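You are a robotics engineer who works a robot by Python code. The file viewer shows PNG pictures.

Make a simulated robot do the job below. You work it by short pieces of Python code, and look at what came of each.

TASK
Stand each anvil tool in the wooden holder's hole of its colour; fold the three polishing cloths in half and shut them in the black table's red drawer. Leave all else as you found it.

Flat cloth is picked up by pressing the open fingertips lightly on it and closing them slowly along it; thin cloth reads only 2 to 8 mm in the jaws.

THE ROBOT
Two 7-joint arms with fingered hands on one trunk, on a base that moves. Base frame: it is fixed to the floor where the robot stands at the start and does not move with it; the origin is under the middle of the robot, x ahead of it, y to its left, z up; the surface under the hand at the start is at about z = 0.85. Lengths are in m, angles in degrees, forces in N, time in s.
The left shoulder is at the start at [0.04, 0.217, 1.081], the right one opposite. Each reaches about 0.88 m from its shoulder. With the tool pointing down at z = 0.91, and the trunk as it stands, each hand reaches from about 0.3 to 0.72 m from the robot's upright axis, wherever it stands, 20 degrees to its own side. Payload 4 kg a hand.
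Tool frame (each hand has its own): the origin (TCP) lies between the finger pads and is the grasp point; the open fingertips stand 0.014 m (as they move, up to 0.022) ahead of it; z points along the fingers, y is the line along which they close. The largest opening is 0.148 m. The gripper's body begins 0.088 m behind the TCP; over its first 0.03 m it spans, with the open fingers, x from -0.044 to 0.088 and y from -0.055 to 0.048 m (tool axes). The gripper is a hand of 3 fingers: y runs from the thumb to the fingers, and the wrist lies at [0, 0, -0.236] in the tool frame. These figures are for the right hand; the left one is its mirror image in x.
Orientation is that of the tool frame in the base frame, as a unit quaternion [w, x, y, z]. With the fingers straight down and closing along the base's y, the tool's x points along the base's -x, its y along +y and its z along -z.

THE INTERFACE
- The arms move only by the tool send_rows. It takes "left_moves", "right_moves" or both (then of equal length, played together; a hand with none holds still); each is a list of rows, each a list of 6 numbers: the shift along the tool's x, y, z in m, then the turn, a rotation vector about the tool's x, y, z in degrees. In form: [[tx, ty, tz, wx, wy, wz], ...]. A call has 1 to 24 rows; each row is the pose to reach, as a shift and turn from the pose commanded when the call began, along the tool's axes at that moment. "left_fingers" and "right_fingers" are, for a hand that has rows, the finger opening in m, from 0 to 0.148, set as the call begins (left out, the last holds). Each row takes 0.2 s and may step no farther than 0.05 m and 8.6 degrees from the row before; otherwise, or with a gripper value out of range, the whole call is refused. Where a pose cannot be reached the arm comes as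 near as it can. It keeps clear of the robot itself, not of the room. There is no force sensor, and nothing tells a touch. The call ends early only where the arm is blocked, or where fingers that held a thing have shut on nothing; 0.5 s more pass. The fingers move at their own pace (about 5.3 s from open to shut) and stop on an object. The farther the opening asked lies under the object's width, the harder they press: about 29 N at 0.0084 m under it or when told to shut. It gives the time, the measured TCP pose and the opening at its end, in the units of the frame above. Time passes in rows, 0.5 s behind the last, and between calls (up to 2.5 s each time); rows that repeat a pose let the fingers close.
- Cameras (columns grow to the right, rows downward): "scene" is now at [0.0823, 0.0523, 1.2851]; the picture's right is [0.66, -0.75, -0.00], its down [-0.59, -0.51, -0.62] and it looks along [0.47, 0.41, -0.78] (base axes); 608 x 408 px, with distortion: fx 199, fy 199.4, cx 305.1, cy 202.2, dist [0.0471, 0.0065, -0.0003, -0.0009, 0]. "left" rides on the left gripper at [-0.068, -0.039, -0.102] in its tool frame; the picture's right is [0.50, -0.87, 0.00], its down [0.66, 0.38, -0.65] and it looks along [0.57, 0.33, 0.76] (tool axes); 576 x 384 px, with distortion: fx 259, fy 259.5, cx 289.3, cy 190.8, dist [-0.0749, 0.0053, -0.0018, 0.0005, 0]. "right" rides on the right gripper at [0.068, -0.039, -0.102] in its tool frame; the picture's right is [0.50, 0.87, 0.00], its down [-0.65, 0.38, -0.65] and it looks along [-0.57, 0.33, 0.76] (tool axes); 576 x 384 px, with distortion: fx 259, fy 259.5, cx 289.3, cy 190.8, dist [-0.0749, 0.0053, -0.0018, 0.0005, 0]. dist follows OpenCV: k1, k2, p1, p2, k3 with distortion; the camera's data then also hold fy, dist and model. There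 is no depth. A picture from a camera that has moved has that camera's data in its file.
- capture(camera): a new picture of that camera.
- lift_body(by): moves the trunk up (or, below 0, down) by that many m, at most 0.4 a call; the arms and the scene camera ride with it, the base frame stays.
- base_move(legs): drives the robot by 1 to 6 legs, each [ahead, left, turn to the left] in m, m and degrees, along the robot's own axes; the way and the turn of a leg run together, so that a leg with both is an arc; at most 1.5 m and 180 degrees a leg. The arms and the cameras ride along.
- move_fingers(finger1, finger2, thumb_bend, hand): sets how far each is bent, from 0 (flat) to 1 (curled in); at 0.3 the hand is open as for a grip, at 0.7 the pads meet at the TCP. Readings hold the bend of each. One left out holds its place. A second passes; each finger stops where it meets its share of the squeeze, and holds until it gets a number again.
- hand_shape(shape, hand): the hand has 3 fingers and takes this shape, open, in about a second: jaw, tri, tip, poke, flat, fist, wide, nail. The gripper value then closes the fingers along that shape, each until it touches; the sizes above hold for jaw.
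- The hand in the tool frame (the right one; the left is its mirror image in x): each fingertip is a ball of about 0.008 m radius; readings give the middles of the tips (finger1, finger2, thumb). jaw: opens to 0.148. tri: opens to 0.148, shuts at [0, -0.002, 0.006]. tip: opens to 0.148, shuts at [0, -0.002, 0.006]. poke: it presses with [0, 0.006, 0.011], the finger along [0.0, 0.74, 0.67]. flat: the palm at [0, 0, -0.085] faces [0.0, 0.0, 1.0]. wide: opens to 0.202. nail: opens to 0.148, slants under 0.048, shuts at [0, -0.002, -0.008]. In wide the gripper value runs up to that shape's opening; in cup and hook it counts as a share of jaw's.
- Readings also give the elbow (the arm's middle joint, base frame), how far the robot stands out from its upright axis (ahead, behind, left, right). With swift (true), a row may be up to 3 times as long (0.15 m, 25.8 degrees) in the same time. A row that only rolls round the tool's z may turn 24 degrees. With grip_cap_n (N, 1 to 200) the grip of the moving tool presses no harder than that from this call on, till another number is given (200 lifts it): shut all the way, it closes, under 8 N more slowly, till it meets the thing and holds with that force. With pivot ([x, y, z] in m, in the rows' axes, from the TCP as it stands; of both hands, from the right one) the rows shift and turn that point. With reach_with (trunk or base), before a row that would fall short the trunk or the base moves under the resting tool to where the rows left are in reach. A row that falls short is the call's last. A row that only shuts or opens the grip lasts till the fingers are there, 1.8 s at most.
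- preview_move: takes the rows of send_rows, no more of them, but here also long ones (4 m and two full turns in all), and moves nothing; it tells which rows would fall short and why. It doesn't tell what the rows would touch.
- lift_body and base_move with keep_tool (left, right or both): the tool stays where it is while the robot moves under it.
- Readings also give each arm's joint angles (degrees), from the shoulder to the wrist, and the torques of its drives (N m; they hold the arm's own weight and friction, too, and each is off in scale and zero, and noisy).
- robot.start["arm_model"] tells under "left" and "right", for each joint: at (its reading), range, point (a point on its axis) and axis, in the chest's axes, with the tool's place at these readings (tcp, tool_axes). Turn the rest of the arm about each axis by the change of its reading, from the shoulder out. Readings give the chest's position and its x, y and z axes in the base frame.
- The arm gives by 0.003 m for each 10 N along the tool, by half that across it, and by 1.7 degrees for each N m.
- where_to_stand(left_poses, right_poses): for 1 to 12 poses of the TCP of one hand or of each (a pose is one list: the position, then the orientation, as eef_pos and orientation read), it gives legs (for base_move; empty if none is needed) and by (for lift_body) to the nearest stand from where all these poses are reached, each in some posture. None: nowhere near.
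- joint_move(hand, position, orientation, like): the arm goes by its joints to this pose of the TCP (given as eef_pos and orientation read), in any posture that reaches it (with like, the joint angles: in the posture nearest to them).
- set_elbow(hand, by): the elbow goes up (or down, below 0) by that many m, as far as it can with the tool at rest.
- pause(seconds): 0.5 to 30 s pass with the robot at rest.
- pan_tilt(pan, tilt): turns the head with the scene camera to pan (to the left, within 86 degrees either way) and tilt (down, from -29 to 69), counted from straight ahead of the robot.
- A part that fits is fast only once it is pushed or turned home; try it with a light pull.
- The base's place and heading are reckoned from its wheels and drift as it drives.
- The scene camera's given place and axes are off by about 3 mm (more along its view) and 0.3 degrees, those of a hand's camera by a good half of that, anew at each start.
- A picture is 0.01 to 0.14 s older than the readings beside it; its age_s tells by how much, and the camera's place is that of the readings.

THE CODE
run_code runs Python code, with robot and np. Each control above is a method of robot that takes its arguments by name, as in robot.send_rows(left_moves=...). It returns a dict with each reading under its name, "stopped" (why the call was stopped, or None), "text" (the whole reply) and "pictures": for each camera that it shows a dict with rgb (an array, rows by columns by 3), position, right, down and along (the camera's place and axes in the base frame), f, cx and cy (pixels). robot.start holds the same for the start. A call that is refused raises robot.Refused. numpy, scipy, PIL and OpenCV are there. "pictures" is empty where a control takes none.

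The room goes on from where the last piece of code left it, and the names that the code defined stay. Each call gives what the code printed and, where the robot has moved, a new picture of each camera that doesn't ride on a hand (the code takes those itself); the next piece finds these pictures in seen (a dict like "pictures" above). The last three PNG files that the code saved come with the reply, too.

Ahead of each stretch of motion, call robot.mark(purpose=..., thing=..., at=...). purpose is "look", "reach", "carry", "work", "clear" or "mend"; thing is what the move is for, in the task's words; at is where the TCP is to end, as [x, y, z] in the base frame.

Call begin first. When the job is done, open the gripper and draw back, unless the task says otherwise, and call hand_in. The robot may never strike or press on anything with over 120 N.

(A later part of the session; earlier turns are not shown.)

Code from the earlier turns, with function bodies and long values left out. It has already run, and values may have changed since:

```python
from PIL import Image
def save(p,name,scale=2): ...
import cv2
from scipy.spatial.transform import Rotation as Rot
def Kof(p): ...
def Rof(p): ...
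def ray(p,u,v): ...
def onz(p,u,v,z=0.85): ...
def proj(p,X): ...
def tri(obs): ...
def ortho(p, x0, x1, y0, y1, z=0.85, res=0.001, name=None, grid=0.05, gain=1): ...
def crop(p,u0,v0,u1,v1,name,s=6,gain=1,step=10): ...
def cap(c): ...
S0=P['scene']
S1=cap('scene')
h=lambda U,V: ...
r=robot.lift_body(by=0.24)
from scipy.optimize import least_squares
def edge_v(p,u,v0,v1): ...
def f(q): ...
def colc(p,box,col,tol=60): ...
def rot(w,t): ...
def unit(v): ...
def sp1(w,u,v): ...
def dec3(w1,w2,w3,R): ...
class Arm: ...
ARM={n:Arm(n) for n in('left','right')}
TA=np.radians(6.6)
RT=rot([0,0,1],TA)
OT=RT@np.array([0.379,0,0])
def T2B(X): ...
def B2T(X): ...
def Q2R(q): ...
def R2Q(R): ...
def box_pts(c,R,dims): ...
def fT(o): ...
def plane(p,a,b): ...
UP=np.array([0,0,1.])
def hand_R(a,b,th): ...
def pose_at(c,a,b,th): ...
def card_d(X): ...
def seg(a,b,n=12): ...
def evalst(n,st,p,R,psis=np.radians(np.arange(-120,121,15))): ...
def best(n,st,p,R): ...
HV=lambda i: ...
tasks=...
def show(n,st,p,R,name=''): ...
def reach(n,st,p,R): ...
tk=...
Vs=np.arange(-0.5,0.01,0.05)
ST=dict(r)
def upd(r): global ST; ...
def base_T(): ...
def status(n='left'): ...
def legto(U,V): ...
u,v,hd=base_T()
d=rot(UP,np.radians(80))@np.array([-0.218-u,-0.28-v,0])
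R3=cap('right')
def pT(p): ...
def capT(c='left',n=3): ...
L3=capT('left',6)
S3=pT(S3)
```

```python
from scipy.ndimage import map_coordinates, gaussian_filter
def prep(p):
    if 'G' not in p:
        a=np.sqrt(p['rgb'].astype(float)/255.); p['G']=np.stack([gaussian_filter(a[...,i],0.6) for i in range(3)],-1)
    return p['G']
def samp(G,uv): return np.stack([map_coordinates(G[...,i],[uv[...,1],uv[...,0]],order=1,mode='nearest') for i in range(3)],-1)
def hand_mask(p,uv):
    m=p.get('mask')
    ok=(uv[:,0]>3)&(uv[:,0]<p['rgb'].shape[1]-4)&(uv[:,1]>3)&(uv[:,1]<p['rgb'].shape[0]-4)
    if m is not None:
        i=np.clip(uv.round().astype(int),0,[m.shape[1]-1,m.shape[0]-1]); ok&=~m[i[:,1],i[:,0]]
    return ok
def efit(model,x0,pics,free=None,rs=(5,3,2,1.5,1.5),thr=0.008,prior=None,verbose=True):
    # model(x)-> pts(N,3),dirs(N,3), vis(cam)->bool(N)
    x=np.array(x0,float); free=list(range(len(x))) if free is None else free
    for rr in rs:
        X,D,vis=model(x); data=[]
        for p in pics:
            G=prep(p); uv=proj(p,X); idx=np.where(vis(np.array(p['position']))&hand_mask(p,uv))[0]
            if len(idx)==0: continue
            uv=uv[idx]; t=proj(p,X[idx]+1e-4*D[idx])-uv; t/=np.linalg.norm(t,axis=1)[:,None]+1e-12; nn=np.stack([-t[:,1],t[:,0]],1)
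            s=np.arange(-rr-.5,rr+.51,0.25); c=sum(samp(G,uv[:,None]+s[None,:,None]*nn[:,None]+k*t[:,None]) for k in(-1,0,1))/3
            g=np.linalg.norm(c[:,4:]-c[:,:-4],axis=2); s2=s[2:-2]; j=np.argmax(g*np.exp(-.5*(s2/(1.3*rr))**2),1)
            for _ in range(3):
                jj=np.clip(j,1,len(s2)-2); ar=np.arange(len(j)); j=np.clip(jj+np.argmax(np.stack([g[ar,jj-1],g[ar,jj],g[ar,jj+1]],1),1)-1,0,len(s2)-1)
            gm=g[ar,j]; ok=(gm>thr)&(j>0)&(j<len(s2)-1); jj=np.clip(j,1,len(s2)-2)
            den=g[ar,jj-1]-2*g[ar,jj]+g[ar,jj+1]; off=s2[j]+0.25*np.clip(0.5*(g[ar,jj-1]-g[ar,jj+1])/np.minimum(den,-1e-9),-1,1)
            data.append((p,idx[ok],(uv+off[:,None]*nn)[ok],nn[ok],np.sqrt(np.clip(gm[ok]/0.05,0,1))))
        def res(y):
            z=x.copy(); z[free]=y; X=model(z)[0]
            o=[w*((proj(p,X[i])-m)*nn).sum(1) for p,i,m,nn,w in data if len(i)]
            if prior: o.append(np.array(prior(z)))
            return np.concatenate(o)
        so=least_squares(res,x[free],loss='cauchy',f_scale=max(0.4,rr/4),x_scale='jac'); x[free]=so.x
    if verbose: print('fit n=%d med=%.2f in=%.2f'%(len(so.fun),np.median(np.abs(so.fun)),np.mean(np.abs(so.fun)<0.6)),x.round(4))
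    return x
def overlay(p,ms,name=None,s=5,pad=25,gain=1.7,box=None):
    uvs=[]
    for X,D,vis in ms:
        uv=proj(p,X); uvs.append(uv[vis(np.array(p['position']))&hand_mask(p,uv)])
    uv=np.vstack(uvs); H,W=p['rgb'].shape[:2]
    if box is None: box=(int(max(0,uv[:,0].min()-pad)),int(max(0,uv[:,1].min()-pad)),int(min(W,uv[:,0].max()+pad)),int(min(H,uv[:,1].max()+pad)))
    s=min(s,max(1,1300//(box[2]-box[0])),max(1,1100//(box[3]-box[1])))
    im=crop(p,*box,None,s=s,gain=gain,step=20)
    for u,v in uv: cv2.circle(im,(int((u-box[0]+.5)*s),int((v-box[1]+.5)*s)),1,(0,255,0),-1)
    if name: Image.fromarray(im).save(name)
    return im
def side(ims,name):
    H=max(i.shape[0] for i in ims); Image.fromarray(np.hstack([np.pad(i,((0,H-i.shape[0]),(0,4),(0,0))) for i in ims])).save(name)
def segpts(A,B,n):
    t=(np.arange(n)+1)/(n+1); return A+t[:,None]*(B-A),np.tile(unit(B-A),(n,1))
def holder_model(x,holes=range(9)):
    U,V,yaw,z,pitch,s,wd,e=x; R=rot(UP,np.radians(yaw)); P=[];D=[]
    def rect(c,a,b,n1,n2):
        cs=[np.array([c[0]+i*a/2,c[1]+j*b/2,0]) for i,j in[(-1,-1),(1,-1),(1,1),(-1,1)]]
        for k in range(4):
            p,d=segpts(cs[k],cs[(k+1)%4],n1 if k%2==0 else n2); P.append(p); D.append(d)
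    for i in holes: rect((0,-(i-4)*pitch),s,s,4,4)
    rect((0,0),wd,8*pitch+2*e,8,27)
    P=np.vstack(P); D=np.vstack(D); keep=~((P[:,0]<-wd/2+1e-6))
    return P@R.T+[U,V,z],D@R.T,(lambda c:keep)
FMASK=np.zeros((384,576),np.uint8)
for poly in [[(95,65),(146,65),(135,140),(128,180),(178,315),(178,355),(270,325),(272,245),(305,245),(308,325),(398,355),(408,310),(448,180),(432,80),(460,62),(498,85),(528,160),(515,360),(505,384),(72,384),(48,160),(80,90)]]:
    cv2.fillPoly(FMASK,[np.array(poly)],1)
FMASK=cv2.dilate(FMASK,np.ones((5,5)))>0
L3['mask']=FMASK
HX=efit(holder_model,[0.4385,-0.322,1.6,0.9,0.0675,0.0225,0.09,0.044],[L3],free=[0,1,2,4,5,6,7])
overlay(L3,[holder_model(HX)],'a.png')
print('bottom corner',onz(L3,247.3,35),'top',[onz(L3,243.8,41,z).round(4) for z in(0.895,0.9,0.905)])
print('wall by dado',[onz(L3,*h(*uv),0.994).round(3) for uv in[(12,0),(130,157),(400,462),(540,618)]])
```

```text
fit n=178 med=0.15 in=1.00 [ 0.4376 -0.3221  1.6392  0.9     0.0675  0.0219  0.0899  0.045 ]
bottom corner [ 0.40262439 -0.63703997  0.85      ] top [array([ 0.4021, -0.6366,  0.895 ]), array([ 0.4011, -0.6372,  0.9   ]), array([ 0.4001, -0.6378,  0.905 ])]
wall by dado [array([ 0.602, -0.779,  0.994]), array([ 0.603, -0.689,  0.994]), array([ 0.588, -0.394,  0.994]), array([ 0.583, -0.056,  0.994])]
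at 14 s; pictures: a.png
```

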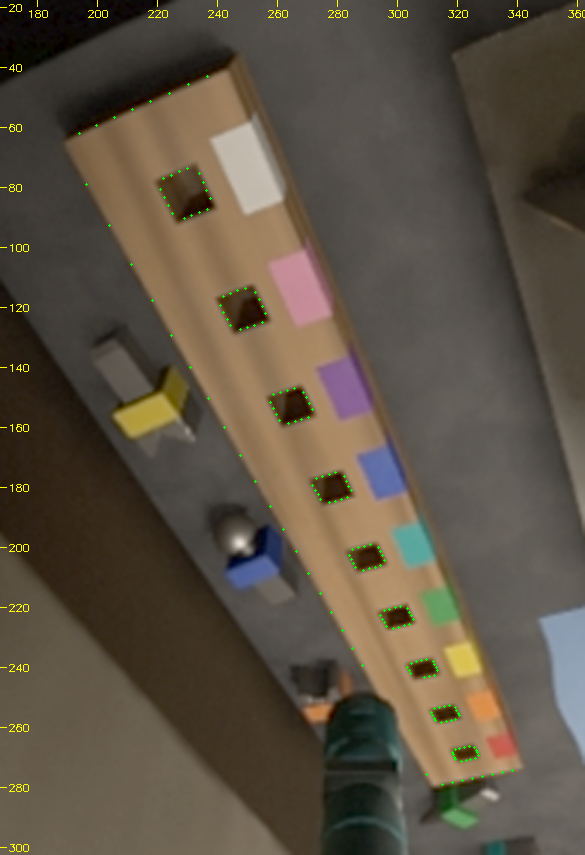

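```python
HC=np.array([0.424,-0.343])
def rereg(U,V,yaw,pics=()):
    # holder seen at U,V,yaw in the present table frame -> move frame so that it lies at HC, yaw 0
    global TA,RT,OT
    Rz=rot(UP,np.radians(yaw)); t=np.array([U,V,0])-Rz@np.r_[HC,0]
    OT=OT+RT@t; TA=TA+np.radians(yaw); RT=rot(UP,TA)
    for p in pics:
        p['position']=(np.array(p['position'])-t)@Rz
        for k in('right','down','along'): p[k]=np.array(p[k])@Rz
OLD={k:pT(globals()[k]) for k in ['S0','S1','S2','R0','R2','L0','L2']}; R3=pT(R3)
rereg(*HX[:3],pics=[L3,S3,R3]); HX[:3]=[*HC,0]; print(base_T())
HV=lambda i:HC[1]-(i-4)*0.0675
print('card top R',tri([(L3,*h(812,163)),(S3,*h(835,372))]),'base',onz(L3,*h(639,72)),onz(L3,*h(736,426)),'table back',onz(L3,*h(275,127)),onz(L3,*h(545,531)))
def boxes_model(boxes,n=6,skip=None):
    P=[];D=[];N1=[];N2=[];own=[]
    for bi,(c,R,dims) in enumerate(boxes):
        dims=np.array(dims)
        for ax in range(3):
            j,k=[a for a in range(3) if a!=ax]
            for sj in(-1,1):
                for sk in(-1,1):
                    if skip and skip(bi,ax,j,sj,k,sk): continue
                    m=c+R[:,j]*sj*dims[j]/2+R[:,k]*sk*dims[k]/2; p,d=segpts(m-R[:,ax]*dims[ax]/2,m+R[:,ax]*dims[ax]/2,n)
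                    P.append(p);D.append(d);N1.append(np.tile(R[:,j]*sj,(n,1)));N2.append(np.tile(R[:,k]*sk,(n,1)));own+= [bi]*n
    P,D,N1,N2,own=np.vstack(P),np.vstack(D),np.vstack(N1),np.vstack(N2),np.array(own)
    def vis(cam,extra=()):
        v=cam-P; v/=np.linalg.norm(v,axis=1)[:,None]; a=(v*N1).sum(1); b=(v*N2).sum(1)
        ok=(np.maximum(a,b)>0.03)&~((np.minimum(a,b)>0)&(np.minimum(a,b)<0.12))
        for bi,(c,R,dims) in enumerate(list(boxes)+list(extra)):
            o=(P-c)@R; d=v@R; hd=np.array(dims)/2+0.0004
            with np.errstate(all='ignore'): t1=(-hd-o)/d; t2=(hd-o)/d
            tn=np.minimum(t1,t2).max(1); tf=np.maximum(t1,t2).min(1); ok&=~((tf>np.maximum(tn,0.001))&(own!=bi))
        return ok
    return P,D,vis
DIM=np.array([0.038,0.018,0.02,0.04])  # collar width, thickness, shank width, shank length to the chamfer
HEAD={'default':(0.02,0.02,0.04)}
def tool_model(c,R,dim=None,head=(0.04,0.02,0.02),extra=()):
    # R columns: a (towards the shank end), lateral, b
    w,t,s,L=DIM if dim is None else dim
    bs=[(c,R,(t,w,w)),(c+R[:,0]*(t/2+L/2),R,(L,s,s))]
    P,D,vis=boxes_model(bs,skip=lambda bi,ax,j,sj,k,sk: bi==1 and j==0 and sj==-1)
    ex=[(c-R[:,0]*(t/2+head[0]/2),R,head)]+list(extra)
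    return P,D,(lambda cam:vis(cam,ex))
HBOX=(np.array([*HC,0.875]),np.eye(3),(0.09,0.63,0.05))
def lying(x,head=(0.04,0.02,0.02)):
    dim=x[4:8] if len(x)>4 else DIM
    return tool_model(np.array([x[0],x[1],x[3]+dim[0]/2]),rot(UP,np.radians(x[2])),dim,head,[HBOX])
def guess(p,top,yaw): X=onz(p,*top,0.85+DIM[0]); return [X[0],X[1],yaw,0.85]
xy=efit(lambda x:lying(x,(0.02,0.03,0.02)),guess(L3,(216.3,156),-88)+list(DIM),[L3],free=[0,1,2,4,5,6,7])
xb=efit(lambda x:lying(x,(0.04,0.025,0.025)),guess(L3,(251.5,208),95)+list(DIM),[L3],free=[0,1,2,4,5,6,7])
side([overlay(L3,[lying(xy,(0.02,0.03,0.02))],s=9,pad=12),overlay(L3,[lying(xb,(0.04,0.025,0.025))],s=9,pad=12)],'a.png')
```

```text
(np.float64(-0.22491284205586484), np.float64(-0.28405982040658745), np.float64(-79.93916920041599))
card top R (array([ 0.23599722, -0.61753775,  1.11029449]), [0.0006, 0.0006]) base [ 0.27592491 -0.6174281   0.85      ] [ 0.26745154 -0.19941937  0.85      ] table back [ 0.56975503 -0.68679852  0.85      ] [ 0.58121692 -0.06806843  0.85      ]
fit n=82 med=0.15 in=0.93 [ 5.17600e-01 -4.96500e-01 -8.49505e+01  8.50000e-01  3.76000e-02
  2.01000e-02  2.19000e-02  4.00000e-02]
fit n=69 med=0.15 in=0.87 [ 5.14600e-01 -3.46800e-01  9.94297e+01  8.50000e-01  3.74000e-02
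  2.06000e-02  2.22000e-02  3.36000e-02]
at 14 s; pictures: a.png
```

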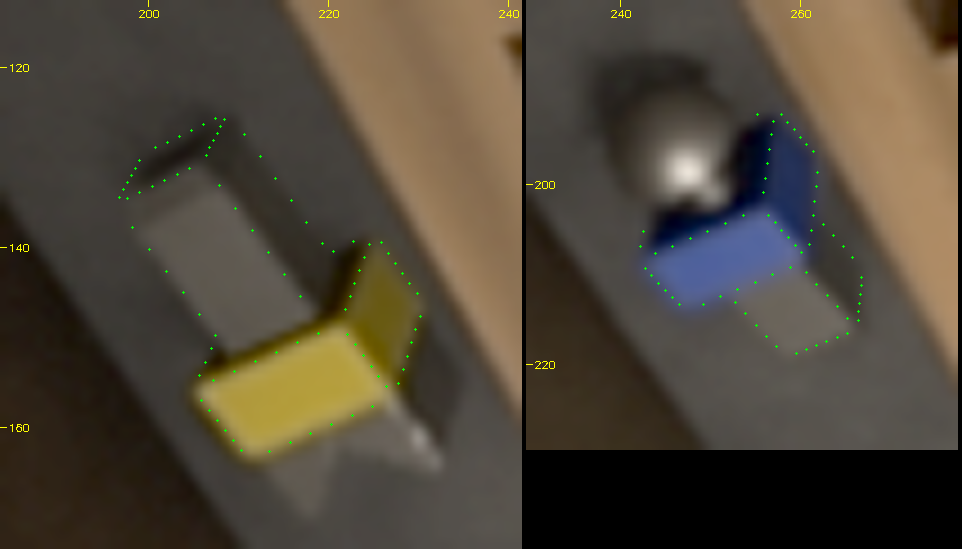

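```python
DIM=np.array([0.037,0.020,0.021,0.038])
# wrist size from the start picture
def circ(p,im,X,rad,box,s):
    uv=proj(p,X)[0]; d=unit(X-np.array(p['position'])); e1=unit(np.cross(d,UP)); e2=np.cross(d,e1)
    for a in np.linspace(0,6.28,60):
        q=proj(p,X+rad*(np.cos(a)*e1+np.sin(a)*e2))[0]; cv2.circle(im,(int((q[0]-box[0]+.5)*s),int((q[1]-box[1]+.5)*s)),1,(255,0,0),-1)
    cv2.circle(im,(int((uv[0]-box[0]+.5)*s),int((uv[1]-box[1]+.5)*s)),3,(0,255,0),-1)
box=(150,30,400,290); im=crop(S1,*box,None,s=3,gain=1.5,step=50)
p0=np.array([0.3814,0.0277,0.9845]); R_=Q2R([-0.002,0.001,1,0]); 
for dz,rad in[(0.236,0.06),(0.16,0.04),(0.105,0.05)]: circ(S1,im,p0+R_@[0,0,-dz],rad,box,3)
circ(S1,im,np.array([0.393,-0.249,1.175]),0.06,box,3)
box2=(220,0,330,160); im2=crop(S0,*box2,None,s=5,gain=1.5,step=50); p0=np.array([0.4367,0.478,0.9596])
for dz,rad in[(0.236,0.06),(0.16,0.04),(0.105,0.05)]: circ(S0,im2,p0+R_@[0,0,-dz],rad,box2,5)
side([im,im2],'a.png')
PIN=np.array([0,0.0153,0.014])
def pose_at(c,a,b,th,gam=0):
    R=hand_R(unit(a),unit(b),th); return np.array(c)-R@PIN,R@rot(UP,np.radians(gam))
def stand():
    u,v,hd=base_T(); c=B2T(ST['chest position']); return (c[0],c[1],hd,c[2])
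st=stand()
ay=rot(UP,np.radians(-85))[:,0]
for g in (120,-120):
    show('left',st,*pose_at([0.5176,-0.4965,0.874],ay,UP,50,g),'yel %d'%g)
    show('left',st,*pose_at([0.424,HV(2),0.915],-UP,[0,-1,0],50,g),'h2R %d'%g)
show('left',st,*pose_at([0.52,-0.16,0.874],[0,1,0],UP,50),'orange')
show('left',st,*pose_at([0.424,HV(1),0.915],-UP,[0,1,0],50),'h1L')
```

```text
yel 120 (np.float64(-0.22258868151533656), np.float64(-0.288943290257201), np.float64(-79.93916920041599), np.float64(1.3198))
   psi  -90 [-33  60  22  65 137 -45  -4] mg 26 cl 0.021 [ 0.3  -0.16  1.16]
   psi  -90 [-33  60  22  65 -66  45 153] mg 19 cl 0.021 [ 0.3  -0.16  1.16]
   psi  -75 [-38  66  13  65 -43  38 144] mg 28 cl 0.051 [ 0.32 -0.17  1.19]
   psi  -59 [-41  73   3  65 -16  34 128] mg 25 cl 0.078 [ 0.33 -0.18  1.22]
   psi  -45 [ -38   80  -13   65 -151  -35  -52] mg 13 cl 0.101 [ 0.34 -0.21  1.25]
   psi  -45 [-38  80 -13  65  11  35 110] mg 28 cl 0.101 [ 0.34 -0.21  1.25]
   psi  -29 [  -2   86  -62   65 -126  -41  -65] mg 38 cl 0.117 [ 0.35 -0.24  1.27]
   psi  -29 [ -2  86 -62  65  33  41  94] mg 61 cl 0.117 [ 0.35 -0.24  1.27]
   psi   75 [  63   45  136   65   -7 -113  -38] mg 10 cl 0.043 [ 0.3  -0.44  1.19]
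   psi   75 [ 63  45 136  65  99 113  68] mg 10 cl 0.043 [ 0.3  -0.44  1.19]
h2R 120 (np.float64(-0.22258868151533656), np.float64(-0.288943290257201), np.float64(-79.93916920041599), np.float64(1.3198))
   psi  -90 [ -42   62   27   92  111 -146   96] mg 18 cl 0.045 [ 0.3  -0.14  1.18]
   psi  -75 [ -52   70   25   92  109 -127   89] mg 14 cl 0.083 [ 0.32 -0.16  1.23]
   psi  -45 [  61   94 -113   92  110  -94   80] mg 34 cl 0.118 [ 0.35 -0.22  1.31]
   psi  -45 [  61   94 -113   92 -126   94 -157] mg 15 cl 0.118 [ 0.35 -0.22  1.31]
   psi  -29 [-29  98 -34  92 113 -78  74] mg 37 cl 0.118 [ 0.36 -0.26  1.34]
   psi  -29 [ -29   98  -34   92 -111   78 -150] mg 22 cl 0.118 [ 0.36 -0.26  1.34]
   psi  -14 [-51 107 -25  92 118 -64  68] mg 15 cl 0.118 [ 0.36 -0.31  1.36]
   psi  -14 [ -51  107  -25   92  -97   64 -146] mg 15 cl 0.118 [ 0.36 -0.31  1.36]
   psi   59 [  84   35  133   92 -129  -34  -28] mg 14 cl 0.078 [ 0.27 -0.53  1.27]
   psi   59 [ 84  35 133  92  33  34 134] mg 14 cl 0.078 [ 0.27 -0.53  1.27]
   psi   75 [  76   29  125   92 -106  -45  -38] mg 21 cl 0.047 [ 0.24 -0.54  1.23]
   psi   75 [ 76  29 125  92  50  45 118] mg 21 cl 0.047 [ 0.24 -0.54  1.23]
yel -120 (np.float64(-0.22258868151533656), np.float64(-0.288943290257201), np.float64(-79.93916920041599), np.float64(1.3198))
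   psi  -90 [ -33   60   22   65  137  -45 -124] mg 26 cl 0.021 [ 0.3  -0.16  1.16]
   psi  -90 [-33  60  22  65 -66  45  33] mg 33 cl 0.021 [ 0.3  -0.16  1.16]
   psi  -75 [-38  66  13  65 -43  38  24] mg 28 cl 0.051 [ 0.32 -0.17  1.19]
   psi  -59 [-40  73   3  65 -16  34   8] mg 25 cl 0.078 [ 0.33 -0.18  1.22]
   psi  -45 [-38  80 -13  65  11  35 -10] mg 28 cl 0.101 [ 0.34 -0.21  1.25]
   psi  -29 [ -2  86 -62  65  33  41 -26] mg 61 cl 0.117 [ 0.35 -0.24  1.27]
   psi   75 [  63   45  136   65   -7 -113 -158] mg 10 cl 0.044 [ 0.3  -0.44  1.19]
   psi   75 [ 63  45 136  65  99 113 -52] mg 10 cl 0.044 [ 0.3  -0.44  1.19]
h2R -120 (np.float64(-0.22258868151533656), np.float64(-0.288943290257201), np.float64(-79.93916920041599), np.float64(1.3198))
   psi  -90 [ -42   62   27   92  111 -146  -24] mg 18 cl 0.045 [ 0.3  -0.14  1.18]
   psi  -75 [ -52   70   25   92  109 -127  -31] mg 14 cl 0.083 [ 0.32 -0.16  1.23]
   psi  -45 [  61   94 -113   92  110  -94  -40] mg 34 cl 0.118 [ 0.35 -0.22  1.31]
   psi  -45 [  61   94 -113   92 -126   94   83] mg 34 cl 0.118 [ 0.35 -0.22  1.31]
   psi  -29 [-29  98 -34  92 113 -78 -46] mg 36 cl 0.118 [ 0.36 -0.26  1.34]
   psi  -29 [ -29   98  -34   92 -111   78   90] mg 36 cl 0.118 [ 0.36 -0.26  1.34]
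   psi  -14 [-51 107 -25  92 118 -64 -52] mg 15 cl 0.118 [ 0.36 -0.31  1.36]
   psi  -14 [-51 107 -25  92 -97  64  94] mg 15 cl 0.118 [ 0.36 -0.31  1.36]
   psi   59 [  84   35  133   92 -129  -34 -148] mg 14 cl 0.078 [ 0.27 -0.53  1.27]
   psi   59 [ 84  35 133  92  33  34  14] mg 14 cl 0.078 [ 0.27 -0.53  1.27]
   psi   75 [  76   29  125   92 -106  -45 -158] mg 13 cl 0.046 [ 0.24 -0.54  1.23]
   psi   75 [ 76  29 125  92  50  45  -2] mg 21 cl 0.046 [ 0.24 -0.54  1.23]
orange (np.float64(-0.22258868151533656), np.float64(-0.288943290257201), np.float64(-79.93916920041599), np.float64(1.3198))
   psi  -90 [ -23   63   13   57   85 -129    1] mg 35 cl 0.023 [ 0.31 -0.2   1.16]
   psi  -75 [ -25   69    1   57   93 -120    2] mg 41 cl 0.050 [ 0.33 -0.2   1.19]
   psi  -59 [ -22   75  -15   57  100 -110    0] mg 43 cl 0.074 [ 0.34 -0.21  1.22]
   psi  -59 [ -22   75  -15   57 -150  110  110] mg 13 cl 0.074 [ 0.34 -0.21  1.22]
   psi  -45 [ -8  81 -43  57 108 -99  -2] mg 54 cl 0.094 [ 0.35 -0.24  1.24]
   psi  -45 [  -8   81  -43   57 -133   99  117] mg 31 cl 0.094 [ 0.35 -0.24  1.24]
   psi  -29 [ 34  83 -97  57 116 -89  -5] mg 47 cl 0.108 [ 0.35 -0.26  1.26]
   psi  -29 [  34   83  -97   57 -116   89  123] mg 48 cl 0.108 [ 0.35 -0.26  1.26]
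   psi   75 [  62   45  136   57 -134  -56  -67] mg 11 cl 0.041 [ 0.3  -0.44  1.19]
   psi   75 [ 62  45 136  57  17  56  83] mg 11 cl 0.041 [ 0.3  -0.44  1.19]
h1L (np.float64(-0.22258868151533656), np.float64(-0.288943290257201), np.float64(-79.93916920041599), np.float64(1.3198))
   psi -119 [ -51   28   85   64  129 -112  -59] mg 15 cl 0.122 [ 0.15 -0.02  1.13]
   psi -119 [ -51   28   85   64 -124  112   48] mg 15 cl 0.122 [ 0.15 -0.02  1.13]
   psi   45 [ 110   98  120   64  -72 -102 -136] mg 27 cl 0.125 [ 0.34 -0.16  1.28]
   psi   45 [110  98 120  64  45 102 -19] mg 27 cl 0.125 [ 0.34 -0.16  1.28]
   psi   59 [ -20   82 -123   64  -53 -114 -131] mg 23 cl 0.104 [ 0.34 -0.18  1.25]
   psi   59 [ -20   82 -123   64   51  114  -26] mg 23 cl 0.104 [ 0.34 -0.18  1.25]
   psi   59 [ 160   98   57   64  -53 -114 -131] mg 10 cl 0.104 [ 0.34 -0.18  1.25]
   psi   59 [160  98  57  64  51 114 -26] mg 10 cl 0.104 [ 0.34 -0.18  1.25]
at 14 s; pictures: a.png
```

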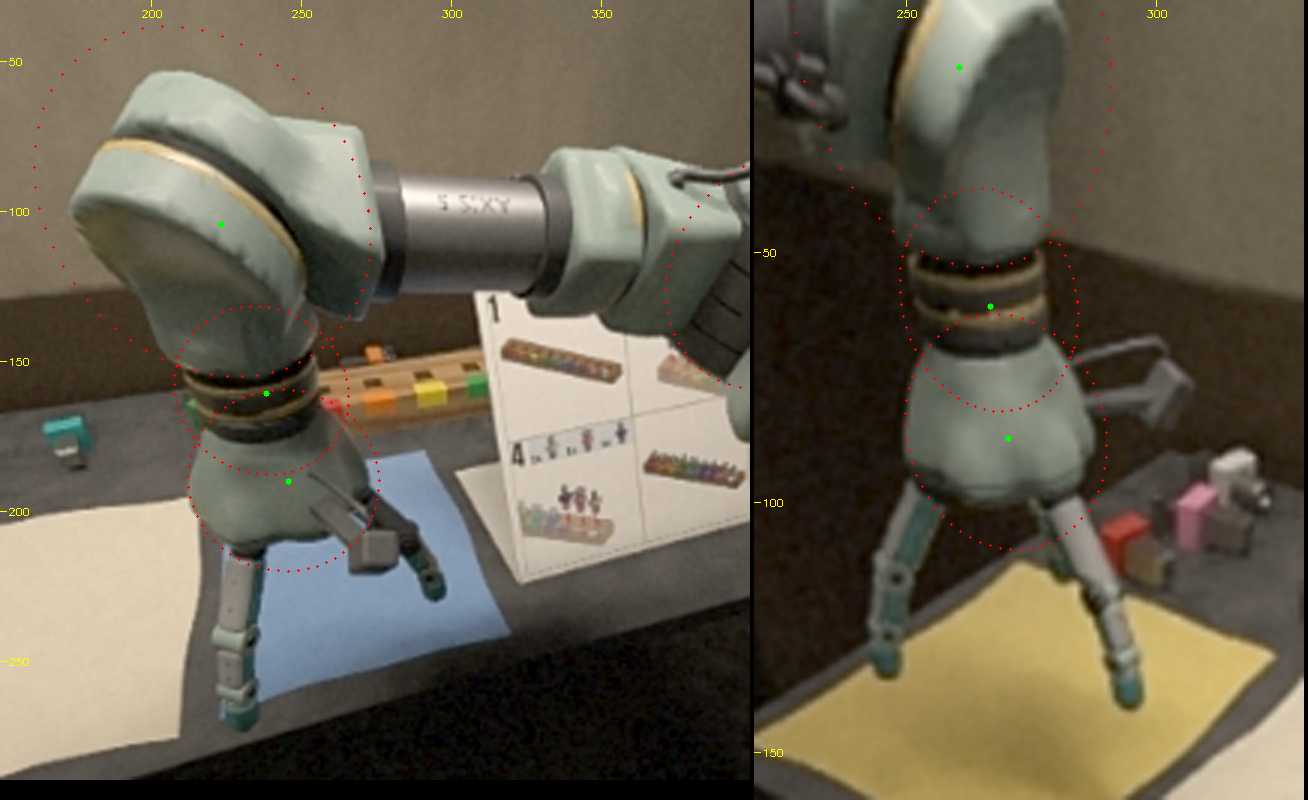

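```python
def cur(n='left'): return B2T(ST[n+'_eef_pos']),RT.T@Q2R(ST[n+'_orientation'])
def swing_twist(Ra,Rb):
    za,zb=Ra[:,2],Rb[:,2]; ax=np.cross(za,zb); s=np.linalg.norm(ax); sw=ax/s*np.arctan2(s,za@zb) if s>1e-9 else np.zeros(3)
    M=(Rot.from_rotvec(sw).as_matrix()@Ra).T@Rb; return sw,np.arctan2(M[1,0],M[0,0])
def dense(way,n='left',start=None,piv=None):
    # way: list of (p,R[,extra twist turns]); piv: point in tool axes that goes straight
    p0,R0=start or cur(n); piv=np.zeros(3) if piv is None else np.array(piv); out=[(p0,R0)]
    for w in way:
        p1,R1=np.array(w[0],float),w[1]; sw,tw=swing_twist(R0,R1); tw+=2*np.pi*(w[2] if len(w)>2 else 0)
        a,b=p0+R0@piv,p1+R1@piv; N=int(max(3,np.linalg.norm(b-a)/0.003,np.degrees(np.hypot(np.linalg.norm(sw),tw))/1.0))
        for t in np.arange(1,N+1)/N:
            R=Rot.from_rotvec(sw*t).as_matrix()@R0@rot(UP,tw*t); out.append((a+(b-a)*t-R@piv,R))
        p0,R0=p1,R1
    return out
def ang(Ra,Rb): return np.degrees(np.arccos(np.clip((np.trace(Ra.T@Rb)-1)/2,-1,1)))
def resample(d,v=0.045,w=8.0,ease=True,N=None):
    c=np.r_[0,np.cumsum([max(np.linalg.norm(a[0]-b[0])/v,ang(a[1],b[1])/w,1e-6) for a,b in zip(d[:-1],d[1:])])]
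    if N is None: N=max(1,int(np.ceil(c[-1]+(1 if ease and c[-1]>1.5 else 0))))
    wts=np.ones(N)
    if ease and N>2: wts[0]=wts[-1]=0.5
    out=[]
    for s in np.cumsum(wts)/wts.sum()*c[-1]:
        i=int(np.clip(np.searchsorted(c,s),1,len(c)-1)); t=np.clip((s-c[i-1])/(c[i]-c[i-1]),0,1); a,b=d[i-1],d[i]
        out.append((a[0]+(b[0]-a[0])*t,a[1]@Rot.from_rotvec(Rot.from_matrix(a[1].T@b[1]).as_rotvec()*t).as_matrix()))
    return out
def torows(ps,ref):
    p0,R0=ref; return [[float(x) for x in np.r_[R0.T@(p-p0),np.degrees(Rot.from_matrix(R0.T@R).as_rotvec())]] for p,R in ps]
def simpath(ps,n='left',st=None,q0=None,pr=True):
    st=st or stand(); q=np.array(ST[n+'_joint angles'] if q0 is None else q0,float); layer=[(0,[dict(q=q,cl=1,mg=99,psi=0)])]
    for k,(p,R) in enumerate(ps):
        so=evalst(n,st,p,R,np.radians(np.arange(-125,126,5))); new=[]
        for s in so:
            c=[(c0+np.sum((s['q']-pa[-1]['q'])**2)/100+max(0,15-s['mg'])*0.5+max(0,0.05-s['cl'])*200,pa) for c0,pa in layer if np.abs(s['q']-pa[-1]['q']).max()<35]
            if c: b=min(c,key=lambda x:x[0]); new.append((b[0],b[1]+[s]))
        if not new:
            if pr: print('no path at',k,'of',len(ps),min(layer,key=lambda x:x[0])[1][-1]['q'].round())
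            return None
        layer=new
    c,pa=min(layer,key=lambda x:x[0])
    if pr: print('cost %.0f mg %.0f cl %.3f'%(c,min(s['mg'] for s in pa),min(s['cl'] for s in pa)),'end',pa[-1]['q'].round(),'psi',round(pa[-1]['psi']))
    return c,pa
def prev(ps,n='left'):
    k=int(np.ceil(len(ps)/24)); q=ps[::-1][::k][::-1]
    return robot.preview_move(**{n+'_moves':torows(q,cur(n))})['text'].split('\n')[0]
def play(ps,n='left',f=None,quiet=False,**kw):
    ref=cur(n); k=int(np.ceil(len(ps)/24)); m=int(np.ceil(len(ps)/k))
    for i in range(0,len(ps),m):
        a={n+'_moves':torows(ps[i:i+m],ref)}
        if f is not None and i==0: a[n+'_fingers']=f
        r=upd(robot.send_rows(**a,**kw)); ref=ps[i:i+m][-1]
        if r['stopped']: break
    p,R=cur(n)
    if not quiet: print('err mm',((p-ps[-1][0])*1000).round(1),'deg %.2f'%ang(R,ps[-1][1])); status(n)
    return r
def mark(purpose,thing,at): robot.mark(purpose=purpose,thing=thing,at=[float(x) for x in T2B(at)])
cy=np.array([0.5176,-0.4965,0.8685])
def grasp_pose(c,a,th,gam=0,b=UP,da=-0.003,db=0.005,up=0): return pose_at(np.array(c)+unit(a)*da+unit(b)*db+UP*up,a,b,th,gam)
hov=grasp_pose(cy,ay,52,120,up=0.09); gp=grasp_pose(cy,ay,52,120)
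print('twist',np.degrees(swing_twist(cur()[1],hov[1])[1]))
for k in(-1,0,1):
    ps=resample(dense([(*hov,k),gp])); print(k,len(ps)); o=simpath(ps)
    if o: print(prev(ps))
    if o:
      qg=o[1][-1]['q']
      for nm,b in[('L',[0,1,0]),('R',[0,-1,0])]:
        for k2 in(-1,0,1):
            ins=grasp_pose([0.424,HV(2),0.91],-UP,52,120,b=np.array(b,float)); hi=(ins[0]+0.08*UP,ins[1])
            p2=resample(dense([hov,(*hi,k2),ins],start=gp)); print('   ',nm,k2,len(p2),end=' '); simpath(p2,q0=qg)
```

```text
twist 35.17515855726802
-1 45
cost 35 mg 15 cl 0.119 end [  45.   85. -118.   64.   45.   49.   84.] psi -20
every row is in reach
    L -1 72 no path at 16 of 72 [-59. 114. -53.  83.  66.  84. 169.]
    L 0 27 no path at 19 of 27 [-65. 108. -72.  88.  55. 108. 172.]
    L 1 28 cost 33 mg 10 cl 0.132 end [  92.  135. -137.   77.  -39.   54.  -65.] psi -50
    R -1 51 no path at 15 of 51 [-62. 128. -58.  91.  70.  69. 171.]
    R 0 17 no path at 14 of 17 [-62. 136. -51. 101. -15.  27. 169.]
    R 1 53 cost 33 mg 20 cl 0.118 end [  -8.   96.  -51.   93. -115.   81. -151.] psi -35
0 11
no path at 7 of 11 [ -44.   61.   50.   92. -108.   65. -163.]
1 53
no path at 9 of 53 [ -16.  118.    1.  100.  -86.   73. -167.]
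at 14 s; pictures: scene
```

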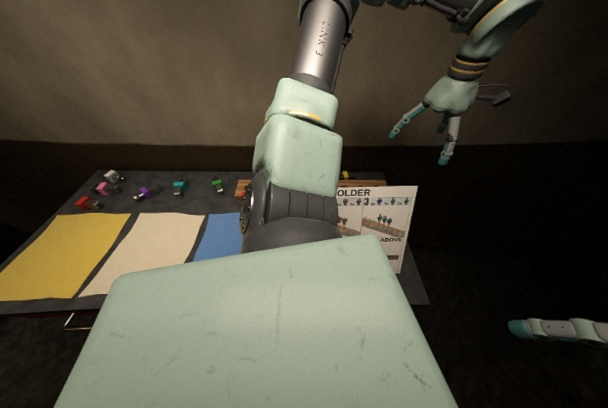

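```python
def lie(yaw,skew=0,roll=0):
    a=rot(UP,np.radians(yaw+skew))[:,0]; return a,rot(a,np.radians(roll))@UP
def ins_pose(i,lean,th,gam=0,up=0): return grasp_pose([0.424,HV(i),0.91],-UP,th,gam,b=np.array({'L':[0,1.,0],'R':[0,-1.,0],'F':[-1.,0,0]}[lean]),up=up)
cb=np.array([0.5146,-0.3468,0.8685]); ab,bb=lie(99.4,-4,-5); print(bb)
for V in(-0.37,-0.41):
    st2=(-0.212,V,-80,1.32); s0=stand(); dd=np.array([st2[0]-s0[0],st2[1]-s0[1],0]); start=(cur()[0]+dd,cur()[1]); q=None
    chain=[('blue',[grasp_pose(cb,ab,52,0,bb,up=0.1),grasp_pose(cb,ab,52,0,bb)]),
     ('h6',[grasp_pose(cb,ab,52,0,bb,up=0.09),ins_pose(5,'L',52,0,0.08),ins_pose(5,'L',52)]),
     ('yel',[ins_pose(5,'L',52,0,0.08),grasp_pose(cy,ay,52,-120,up=0.11),grasp_pose(cy,ay,52,-120)]),
     ('h3',[grasp_pose(cy,ay,52,-120,up=0.13),ins_pose(2,'R',52,-120,0.1),ins_pose(2,'R',52,-120)]),
     ('or',[ins_pose(2,'R',52,-120,0.08),grasp_pose([0.52,-0.16,0.8685],[0,1,0],52,up=0.1),grasp_pose([0.52,-0.16,0.8685],[0,1,0],52)])]
    for nm,way in chain:
        j=0 if nm=='blue' else 1; res=[]
        for k in(-1,0,1):
            w=list(way); w[j]=(*w[j],k); ps=resample(dense(w,start=start))
            if len(ps)>45: continue
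            print(V,nm,k,len(ps),end=' '); o=simpath(ps,st=st2,q0=q)
            if o: res.append((len(ps),o[1][-1]['q']))
        if not res: break
        q=min(res,key=lambda x:x[0])[1]; start=way[-1]
```

```text
[-0.08676894 -0.00820208  0.9961947 ]
-0.37 blue -1 38 no path at 35 of 38 [ -64.  106.    3.   68. -110.  103.  128.]
-0.37 blue 0 17 no path at 7 of 17 [ -28.  122.  -11.   91.  -88.   91. -164.]
-0.41 blue -1 38 cost 48 mg 13 cl 0.074 end [  11.   75.  -50.   55. -149.  117.  118.] psi -60
-0.41 blue 0 17 no path at 7 of 17 [ -24.  121.  -16.   94.  -88.   89. -163.]
-0.41 h6 0 17 cost 59 mg 12 cl 0.078 end [  93.  132. -135.   90.  -46.   41.   74.] psi -55
-0.41 yel -1 44 no path at 26 of 44 [-58. 111. -69.  88.  59. 101. 170.]
-0.41 yel 0 13 cost 33 mg 0 cl 0.034 end [ 125.  125. -147.   64.  -45.   51.    8.] psi -75
-0.41 h3 0 18 cost 28 mg 5 cl 0.047 end [  33.  103. -106.   97. -115.   64.   93.] psi -20
-0.41 or 0 13 no path at 11 of 13 [  30.   98. -107.   71. -109.   75.  127.]
-0.41 or 1 43 no path at 33 of 43 [   6.  105.  -87.   82. -102.   68. -171.]
at 14 s; pictures: none, as the robot has not moved
```

```python
mark('reach','blue anvil tool',[0.51,-0.37,0.98])
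upd(robot.base_move(legs=[legto(-0.213,-0.355)])); status()
L4=capT('left',4); L4['mask']=FMASK
x=efit(holder_model,HX,[L4],free=[0,1,2],rs=(6,4,2,1.5)); rereg(*x[:3],pics=[L4]); status()
hov=grasp_pose(cb,ab,52,0,bb,up=0.12); gp=grasp_pose(cb,ab,52,0,bb)
ps=resample(dense([(*hov,-1),gp])); print(len(ps)); simpath(ps); print(prev(ps))
show('left',stand(),*hov,'hov'); show('left',stand(),*gp,'gp')
```

```text
t 16.0 base [ -0.216  -0.354 -80.239] chest z 1.3198
left tcp [ 0.3321 -0.6992  1.2002] q [-25.7, 125.2, 14.1, 95.0, -84.2, 87.1, -102.7] elbow [ 0.316 -0.423  1.503] wrist [ 0.333 -0.699  1.436] forearm-card 0.349 w 0.148 [0.3, 0.3, 0.3] [[-0.0716, 0.0406, 0.0061], [0.0718, 0.0414, 0.0064], [0.001, -0.0824, 0.0066]]
fit n=182 med=0.16 in=0.99 [ 0.4235 -0.3432 -0.01    0.9     0.0675  0.0219  0.0899  0.045 ]
t 16.0 base [ -0.215  -0.354 -80.229] chest z 1.3198
left tcp [ 0.3327 -0.699   1.2002] q [-25.7, 125.2, 14.1, 95.0, -84.2, 87.1, -102.7] elbow [ 0.317 -0.423  1.503] wrist [ 0.333 -0.699  1.436] forearm-card 0.350 w 0.148 [0.3, 0.3, 0.3] [[-0.0716, 0.0406, 0.0061], [0.0718, 0.0414, 0.0064], [0.001, -0.0824, 0.0066]]
38
no path at 35 of 38 [ -62.  107.    2.   68. -110.  104.  128.]
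left hand would fall short: row 12, 13, 14, 15, 16, 17, 18, 19 (row 12: joint 7 at its end (1 is at the shoulder); short by 0.01 m and 140.0 degrees; another posture of the arm reaches the last pose; with reach_with the robot looks for a place from which the rows are in reach)
hov (np.float64(-0.2102398521908329), np.float64(-0.35768941744655147), np.float64(-80.22912193523159), np.float64(1.3198))
   psi  -75 [   4   83  -26   69  131 -153   43] mg 11 cl 0.115 [ 0.37 -0.33  1.26]
   psi  -59 [  77   86 -111   69  129 -134   31] mg 30 cl 0.139 [ 0.37 -0.34  1.3 ]
   psi  -59 [  77   86 -111   69 -150  134  112] mg 14 cl 0.139 [ 0.37 -0.34  1.3 ]
   psi   45 [ 96  40 133  69 -21  66 107] mg 13 cl 0.159 [ 0.3  -0.58  1.33]
   psi   59 [  89   35  125   69 -147  -67  -49] mg 16 cl 0.134 [ 0.28 -0.6   1.3 ]
   psi   59 [ 89  35 125  69  -4  67  95] mg 22 cl 0.134 [ 0.28 -0.6   1.3 ]
   psi   75 [  81   32  116   69 -129  -71  -57] mg 31 cl 0.099 [ 0.27 -0.61  1.26]
   psi   75 [ 81  32 116  69  12  71  83] mg 31 cl 0.099 [ 0.27 -0.61  1.26]
   psi   90 [  73   29  107   69 -111  -79  -63] mg 40 cl 0.059 [ 0.26 -0.61  1.23]
   psi   90 [ 73  29 107  69  24  79  72] mg 40 cl 0.059 [ 0.26 -0.61  1.23]
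   psi  105 [ 65  27  98  69 -94 -88 -65] mg 49 cl 0.020 [ 0.25 -0.6   1.19]
   psi  105 [65 27 98 69 34 88 63] mg 49 cl 0.020 [ 0.25 -0.6   1.19]
gp (np.float64(-0.2102398521908329), np.float64(-0.35768941744655147), np.float64(-80.22912193523159), np.float64(1.3198))
   psi  -90 [  12   64  -24   49   99 -139   23] mg 24 cl 0.030 [ 0.34 -0.36  1.16]
   psi  -75 [  19   68  -45   49  106 -129   21] mg 34 cl 0.051 [ 0.35 -0.37  1.18]
   psi  -59 [  32   71  -71   49  114 -119   17] mg 45 cl 0.070 [ 0.35 -0.38  1.2 ]
   psi  -59 [  32   71  -71   49 -147  119  117] mg 17 cl 0.070 [ 0.35 -0.38  1.2 ]
   psi  -45 [  49   71 -101   49  122 -109   13] mg 42 cl 0.085 [ 0.36 -0.4   1.22]
   psi  -45 [  49   71 -101   49 -128  109  123] mg 35 cl 0.085 [ 0.36 -0.4   1.22]
   psi  -29 [  64   69 -129   49  131  -99    8] mg 18 cl 0.095 [ 0.36 -0.43  1.24]
   psi  -29 [  64   69 -129   49 -110   99  127] mg 18 cl 0.095 [ 0.36 -0.43  1.24]
   psi   75 [  64   36  130   49 -128  -75  -42] mg 17 cl 0.026 [ 0.28 -0.56  1.18]
   psi   75 [ 64  36 130  49  10  75  95] mg 17 cl 0.026 [ 0.28 -0.56  1.18]
at 16 s; pictures: scene
```

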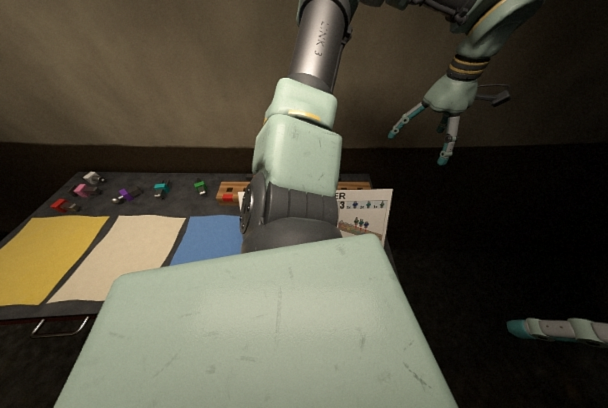

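```python
def torows(ps,ref):
    p0,R0=ref; out=[]; last=np.zeros(3)
    for p,R in ps:
        rv=Rot.from_matrix(R0.T@R).as_rotvec(); a=np.linalg.norm(rv)
        if a>1e-6: rv=min((rv*(1+2*np.pi*k/a) for k in(-1,0,1)),key=lambda x:np.linalg.norm(x-last))
        last=rv; out.append([float(x) for x in np.r_[R0.T@(p-p0),np.degrees(rv)]])
    return out
def hand_pts(p,R,n='left',r=0.082,held=None):
    sx=-1 if n=='left' else 1; pts=[];rad=[]
    rr=r if np.ndim(r) else [r]*3
    for a,ri in zip((30,150,270),rr):
        d=np.array([np.cos(np.radians(a))*sx,np.sin(np.radians(a)),0])
        for t in np.linspace(0,1,5): pts.append(d*(0.036+(ri-0.036)*t)+[0,0,-0.085+0.097*t]); rad.append(0.0085 if t==1 else 0.011)
    for z,ra in[(-0.11,0.048),(-0.16,0.035),(-0.236,0.052)]: pts.append([0,0,z]); rad.append(ra)
    pts.append([0.07*sx,-0.04,-0.108]); rad.append(0.019)
    if held is not None:
        for t,ra in[(-0.04,0.016),(0,0.027),(0.04,0.015)]: pts.append(held[0]+held[1][:,0]*t); rad.append(ra)
    return p+np.array(pts)@R.T,np.array(rad)
STAND=[]   # holes already filled
def box_d(X,c,hd): return np.linalg.norm(np.maximum(np.abs(X-c)-hd,0),axis=1)
def clear(p,R,n='left',r=0.082,held=None):
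    X,ra=hand_pts(p,R,n,r,held)
    o=dict(wall=(0.582-X[:,0]-ra).min(),table=(X[:,2]-0.85-ra).min(),card=min(card_d(x)-q for x,q in zip(X,ra)),holder=(box_d(X,HBOX[0],np.array(HBOX[2])/2)-ra).min())
    o['tools']=min([1]+[(box_d(X,np.array([HC[0],HV(i),0.93]),np.array([0.0185,0.0185,0.035]))-ra).min() for i in STAND])
    return o
def clears(ps,**kw):
    cs=[clear(p,R,**kw) for p,R in ps]; return {k:round(float(min(c[k] for c in cs)),3) for k in cs[0]}
def fkT(q,n='left',st=None):
    U,V,hd,z=st or stand(); Rc=rot(UP,np.radians(hd)); c=np.array([U,V,z]); A=ARM[n]; p,R,Ts=A.fk(q)
    return Rc@p+c,Rc@R,Rc@(Ts[2][0]@A.E+Ts[2][1])+c,Rc@(Ts[4][0]@A.W+Ts[4][1])+c,Rc@A.S+c
def simjoint(qb,qa=None,n='left',st=None,**kw):
    qa=np.array(ST[n+'_joint angles'] if qa is None else qa,float); F=[fkT(qa+(qb-qa)*t,n,st) for t in np.linspace(0,1,25)]
    o=clears([f[:2] for f in F],n=n,**kw); o['arm']=round(min(min(card_d(seg(f[2],f[3]))-0.045,card_d(seg(f[4],f[2]))-0.05) for f in F),3)
    P=np.array([f[0] for f in F]); d=P[-1]-P[0]; t=np.clip((P-P[0])@d/(d@d+1e-9),0,1); o['dev']=round(float(np.linalg.norm(P-P[0]-t[:,None]*d,axis=1).max()),3); o['dq']=int(np.abs(qb-qa).max())
    return o
def cands(p,R,n='left',st=None,qa=None,top=6,mg=12,cl=0.04,**kw):
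    qa=np.array(ST[n+'_joint angles'] if qa is None else qa,float)
    so=[s for s in evalst(n,st or stand(),p,R,np.radians(np.arange(-125,126,5))) if s['mg']>mg and s['cl']>cl]; so.sort(key=lambda s:np.linalg.norm(s['q']-qa))
    for s in so[:top]: print('psi %4d'%s['psi'],s['q'].round().astype(int),'mg %d'%s['mg'],simjoint(s['q'],qa,n,st,**kw))
    return so
print(prev(ps[:-3]))
hov=grasp_pose(cb+[-0.03,0,0],ab,52,0,bb,up=0.13)
so=cands(*hov,top=14)
print(clear(*gp,r=0.039),clear(*hov))
```

```text
every row is in reach
psi  -59 [ -46   92   12   79 -149  136  117] mg 15 {'wall': 0.015, 'table': 0.12, 'card': 0.096, 'holder': 0.07, 'tools': 1.0, 'arm': np.float64(0.159), 'dev': 0.05, 'dq': 220}
psi   95 [  72   23  103   79 -105  -78  -70] mg 44 {'wall': -0.129, 'table': 0.12, 'card': 0.112, 'holder': 0.07, 'tools': 1.0, 'arm': np.float64(0.037), 'dev': 0.644, 'dq': 165}
psi   90 [  75   24  106   79 -110  -75  -69] mg 41 {'wall': -0.125, 'table': 0.12, 'card': 0.112, 'holder': 0.07, 'tools': 1.0, 'arm': np.float64(0.048), 'dev': 0.654, 'dq': 161}
psi  -55 [ -41   95    3   79 -141  130  122] mg 22 {'wall': 0.015, 'table': 0.12, 'card': 0.096, 'holder': 0.07, 'tools': 1.0, 'arm': np.float64(0.167), 'dev': 0.048, 'dq': 224}
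psi   85 [  78   25  109   79 -116  -72  -67] mg 38 {'wall': -0.12, 'table': 0.12, 'card': 0.112, 'holder': 0.07, 'tools': 1.0, 'arm': np.float64(0.058), 'dev': 0.664, 'dq': 158}
psi  -50 [ -41   98   -2   79 -134  124  126] mg 25 {'wall': 0.015, 'table': 0.12, 'card': 0.093, 'holder': 0.07, 'tools': 1.0, 'arm': np.float64(0.175), 'dev': 0.048, 'dq': 228}
psi  -45 [ -42  101   -5   79 -127  118  129] mg 24 {'wall': 0.015, 'table': 0.12, 'card': 0.09, 'holder': 0.07, 'tools': 1.0, 'arm': np.float64(0.181), 'dev': 0.047, 'dq': 231}
psi   80 [  81   26  112   79 -122  -69  -65] mg 35 {'wall': -0.115, 'table': 0.12, 'card': 0.112, 'holder': 0.07, 'tools': 1.0, 'arm': np.float64(0.067), 'dev': 0.674, 'dq': 155}
psi  -40 [ -43  103   -8   79 -121  113  132] mg 22 {'wall': 0.015, 'table': 0.119, 'card': 0.087, 'holder': 0.07, 'tools': 1.0, 'arm': np.float64(0.187), 'dev': 0.048, 'dq': 234}
psi  -35 [ -45  106  -10   79 -115  108  134] mg 21 {'wall': 0.015, 'table': 0.117, 'card': 0.084, 'holder': 0.07, 'tools': 1.0, 'arm': np.float64(0.192), 'dev': 0.049, 'dq': 236}
psi   75 [  83   27  114   79 -128  -66  -62] mg 32 {'wall': -0.109, 'table': 0.12, 'card': 0.112, 'holder': 0.07, 'tools': 1.0, 'arm': np.float64(0.076), 'dev': 0.683, 'dq': 153}
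psi  -29 [ -47  109  -13   79 -109  103  135] mg 19 {'wall': 0.015, 'table': 0.115, 'card': 0.081, 'holder': 0.07, 'tools': 1.0, 'arm': np.float64(0.196), 'dev': 0.05, 'dq': 237}
psi  -25 [ -48  112  -15   79 -103   99  136] mg 17 {'wall': 0.015, 'table': 0.113, 'card': 0.078, 'holder': 0.067, 'tools': 1.0, 'arm': np.float64(0.2), 'dev': 0.052, 'dq': 239}
psi  -20 [-50 114 -17  79 -98  94 137] mg 15 {'wall': 0.015, 'table': 0.111, 'card': 0.075, 'holder': 0.064, 'tools': 1.0, 'arm': np.float64(0.204), 'dev': 0.054, 'dq': 239}
{'wall': np.float64(0.012299602790440338), 'table': np.float64(0.009966875514548841), 'card': np.float64(0.21934285035433726), 'holder': np.float64(0.002623037812612857), 'tools': 1} {'wall': np.float64(0.015333891601504508), 'table': np.float64(0.11984351386260689), 'card': np.float64(0.15573528659105962), 'holder': np.float64(0.06984351386260687), 'tools': 1}
at 16 s; pictures: scene
```

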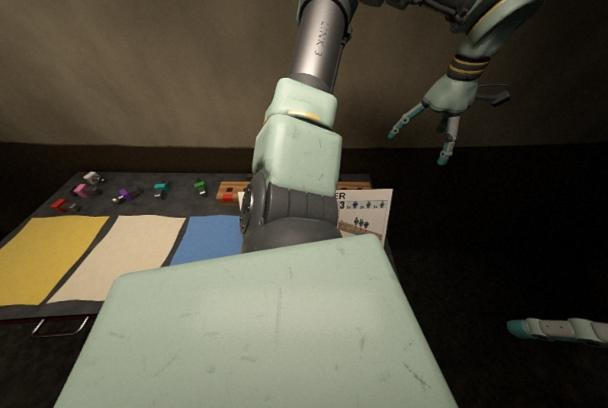

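```python
hov=grasp_pose(cb+[-0.02,0,0],ab,52,0,bb,up=0.10)
ps=resample(dense([(*hov,-1)]),w=8.3); print(len(ps),prev(ps+resample(dense([gp],start=hov))),clears(ps,r=0.06))
mark('reach','blue anvil tool',gp[0])
play(ps,f=0.06)
L5=capT('left',4); S5=capT('scene',2); save(L5,'a.png')
```

```text
34 left hand would fall short: row 18, 19 (row 18: joint 1 at its end (1 is at the shoulder); short by 0.037 m and 0.0 degrees; another posture of the arm reaches the last pose; with reach_with the robot looks for a place from which the rows are in reach) {'wall': 0.026, 'table': 0.1, 'card': 0.087, 'holder': 0.05, 'tools': 1.0}
err mm [-0.9 -1.   0.4] deg 0.21
t 24.7 base [ -0.215  -0.354 -80.229] chest z 1.3191
left tcp [ 0.4919 -0.3526  0.9945] q [-58.8, 112.2, -9.5, 75.2, -98.5, 93.8, 136.9] elbow [ 0.364 -0.425  1.364] wrist [ 0.498 -0.539  1.139] forearm-card 0.241 w 0.0601 [0.54, 0.54, 0.54] [[-0.0323, 0.019, 0.005], [0.0321, 0.0191, 0.005], [-0.0001, -0.0371, 0.006]]
at 25 s; pictures: scene, a.png
```

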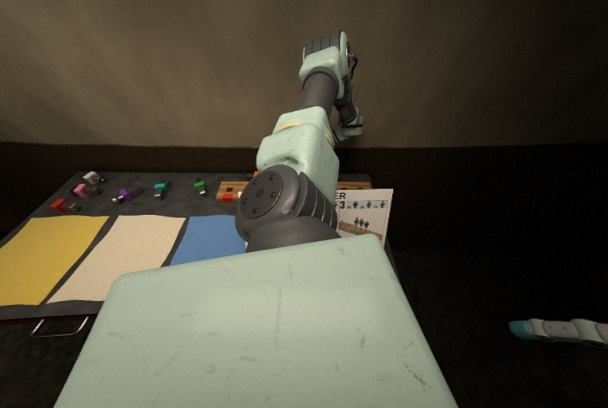

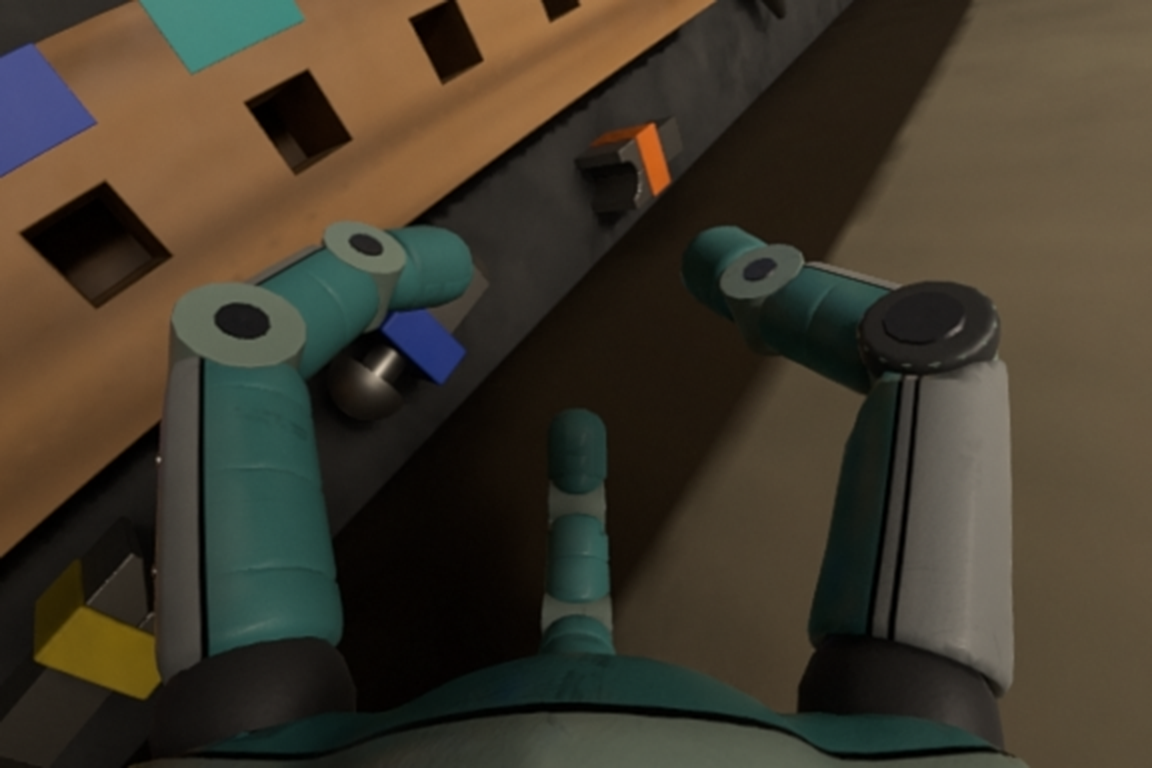

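```python
def toolcam(p,pose):
    q=dict(p); q['position']=pose[1].T@(np.array(p['position'])-pose[0])
    for k in('right','down','along'): q[k]=pose[1].T@np.array(p[k])
    return q
C5=toolcam(L5,cur()); print(C5['position'],C5['right'],C5['down'],C5['along'])
def onplane(p,uv,n,c):
    o,d=ray(p,*uv); return o+d*(c-n@o)/(n@d)
for nm,pts in dict(w60=[(928,318),(760,270),(718,265)],w148=[(968,318),(940,190),(915,175)]).items():
    print(nm,[onplane(C5,h(*uv),np.array([1.,0,0]),c).round(4) for uv,c in zip(pts,(-0.009,-0.008,0))])
d1=np.array([-.866,.5,0]); n1=np.array([-.5,-.866,0])
for nm,pts in dict(w60=[(242,320),(366,244),(435,265)],w148=[(181,317),(216,191),(240,175)]).items():
    print(nm,[(round(float(X@d1),4),round(float(X[2]),4)) for X in [onplane(C5,h(*uv),n1,c) for uv,c in zip(pts,(0.009,0.008,0))]])
print('tips px',proj(C5,ST['left_fingertips'])*2+.5)
print('outer knuckle edge',onplane(C5,h(1000,320),np.array([1.,0,0]),-0.009),'link',onplane(C5,h(1012,680),np.array([1.,0,0]),-0.008),onplane(C5,h(815,640),np.array([1.,0,0]),-0.006))
```

```text
[-0.06655239 -0.03894414 -0.10168453] [ 0.50095674 -0.86552152 -0.00092781] [ 0.65485445  0.37965479 -0.6535741 ] [0.56600945 0.32685307 0.75681745]
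w60 [array([-0.009 , -0.0614, -0.0437]), array([-0.008, -0.045, -0.014]), array([ 0.    , -0.0381,  0.0073])]
w148 [array([-0.009 , -0.0653, -0.0465]), array([-0.008 , -0.078 , -0.0146]), array([ 0.    , -0.0828,  0.0064])]
w60 [(0.0596, -0.0425), (0.0518, -0.0095), (0.0385, 0.0073)]
w148 [(0.0659, -0.0464), (0.0778, -0.0142), (0.083, 0.007)]
tips px [[436.40383468 272.66663835]
 [576.05376098 438.44867757]
 [714.78833103 269.4339282 ]]
outer knuckle edge [-0.009      -0.06804799 -0.04891066] link [-0.008      -0.04809016 -0.08765253] [-0.006      -0.0328925  -0.07947454]
at 25 s; pictures: none, as the robot has not moved
```

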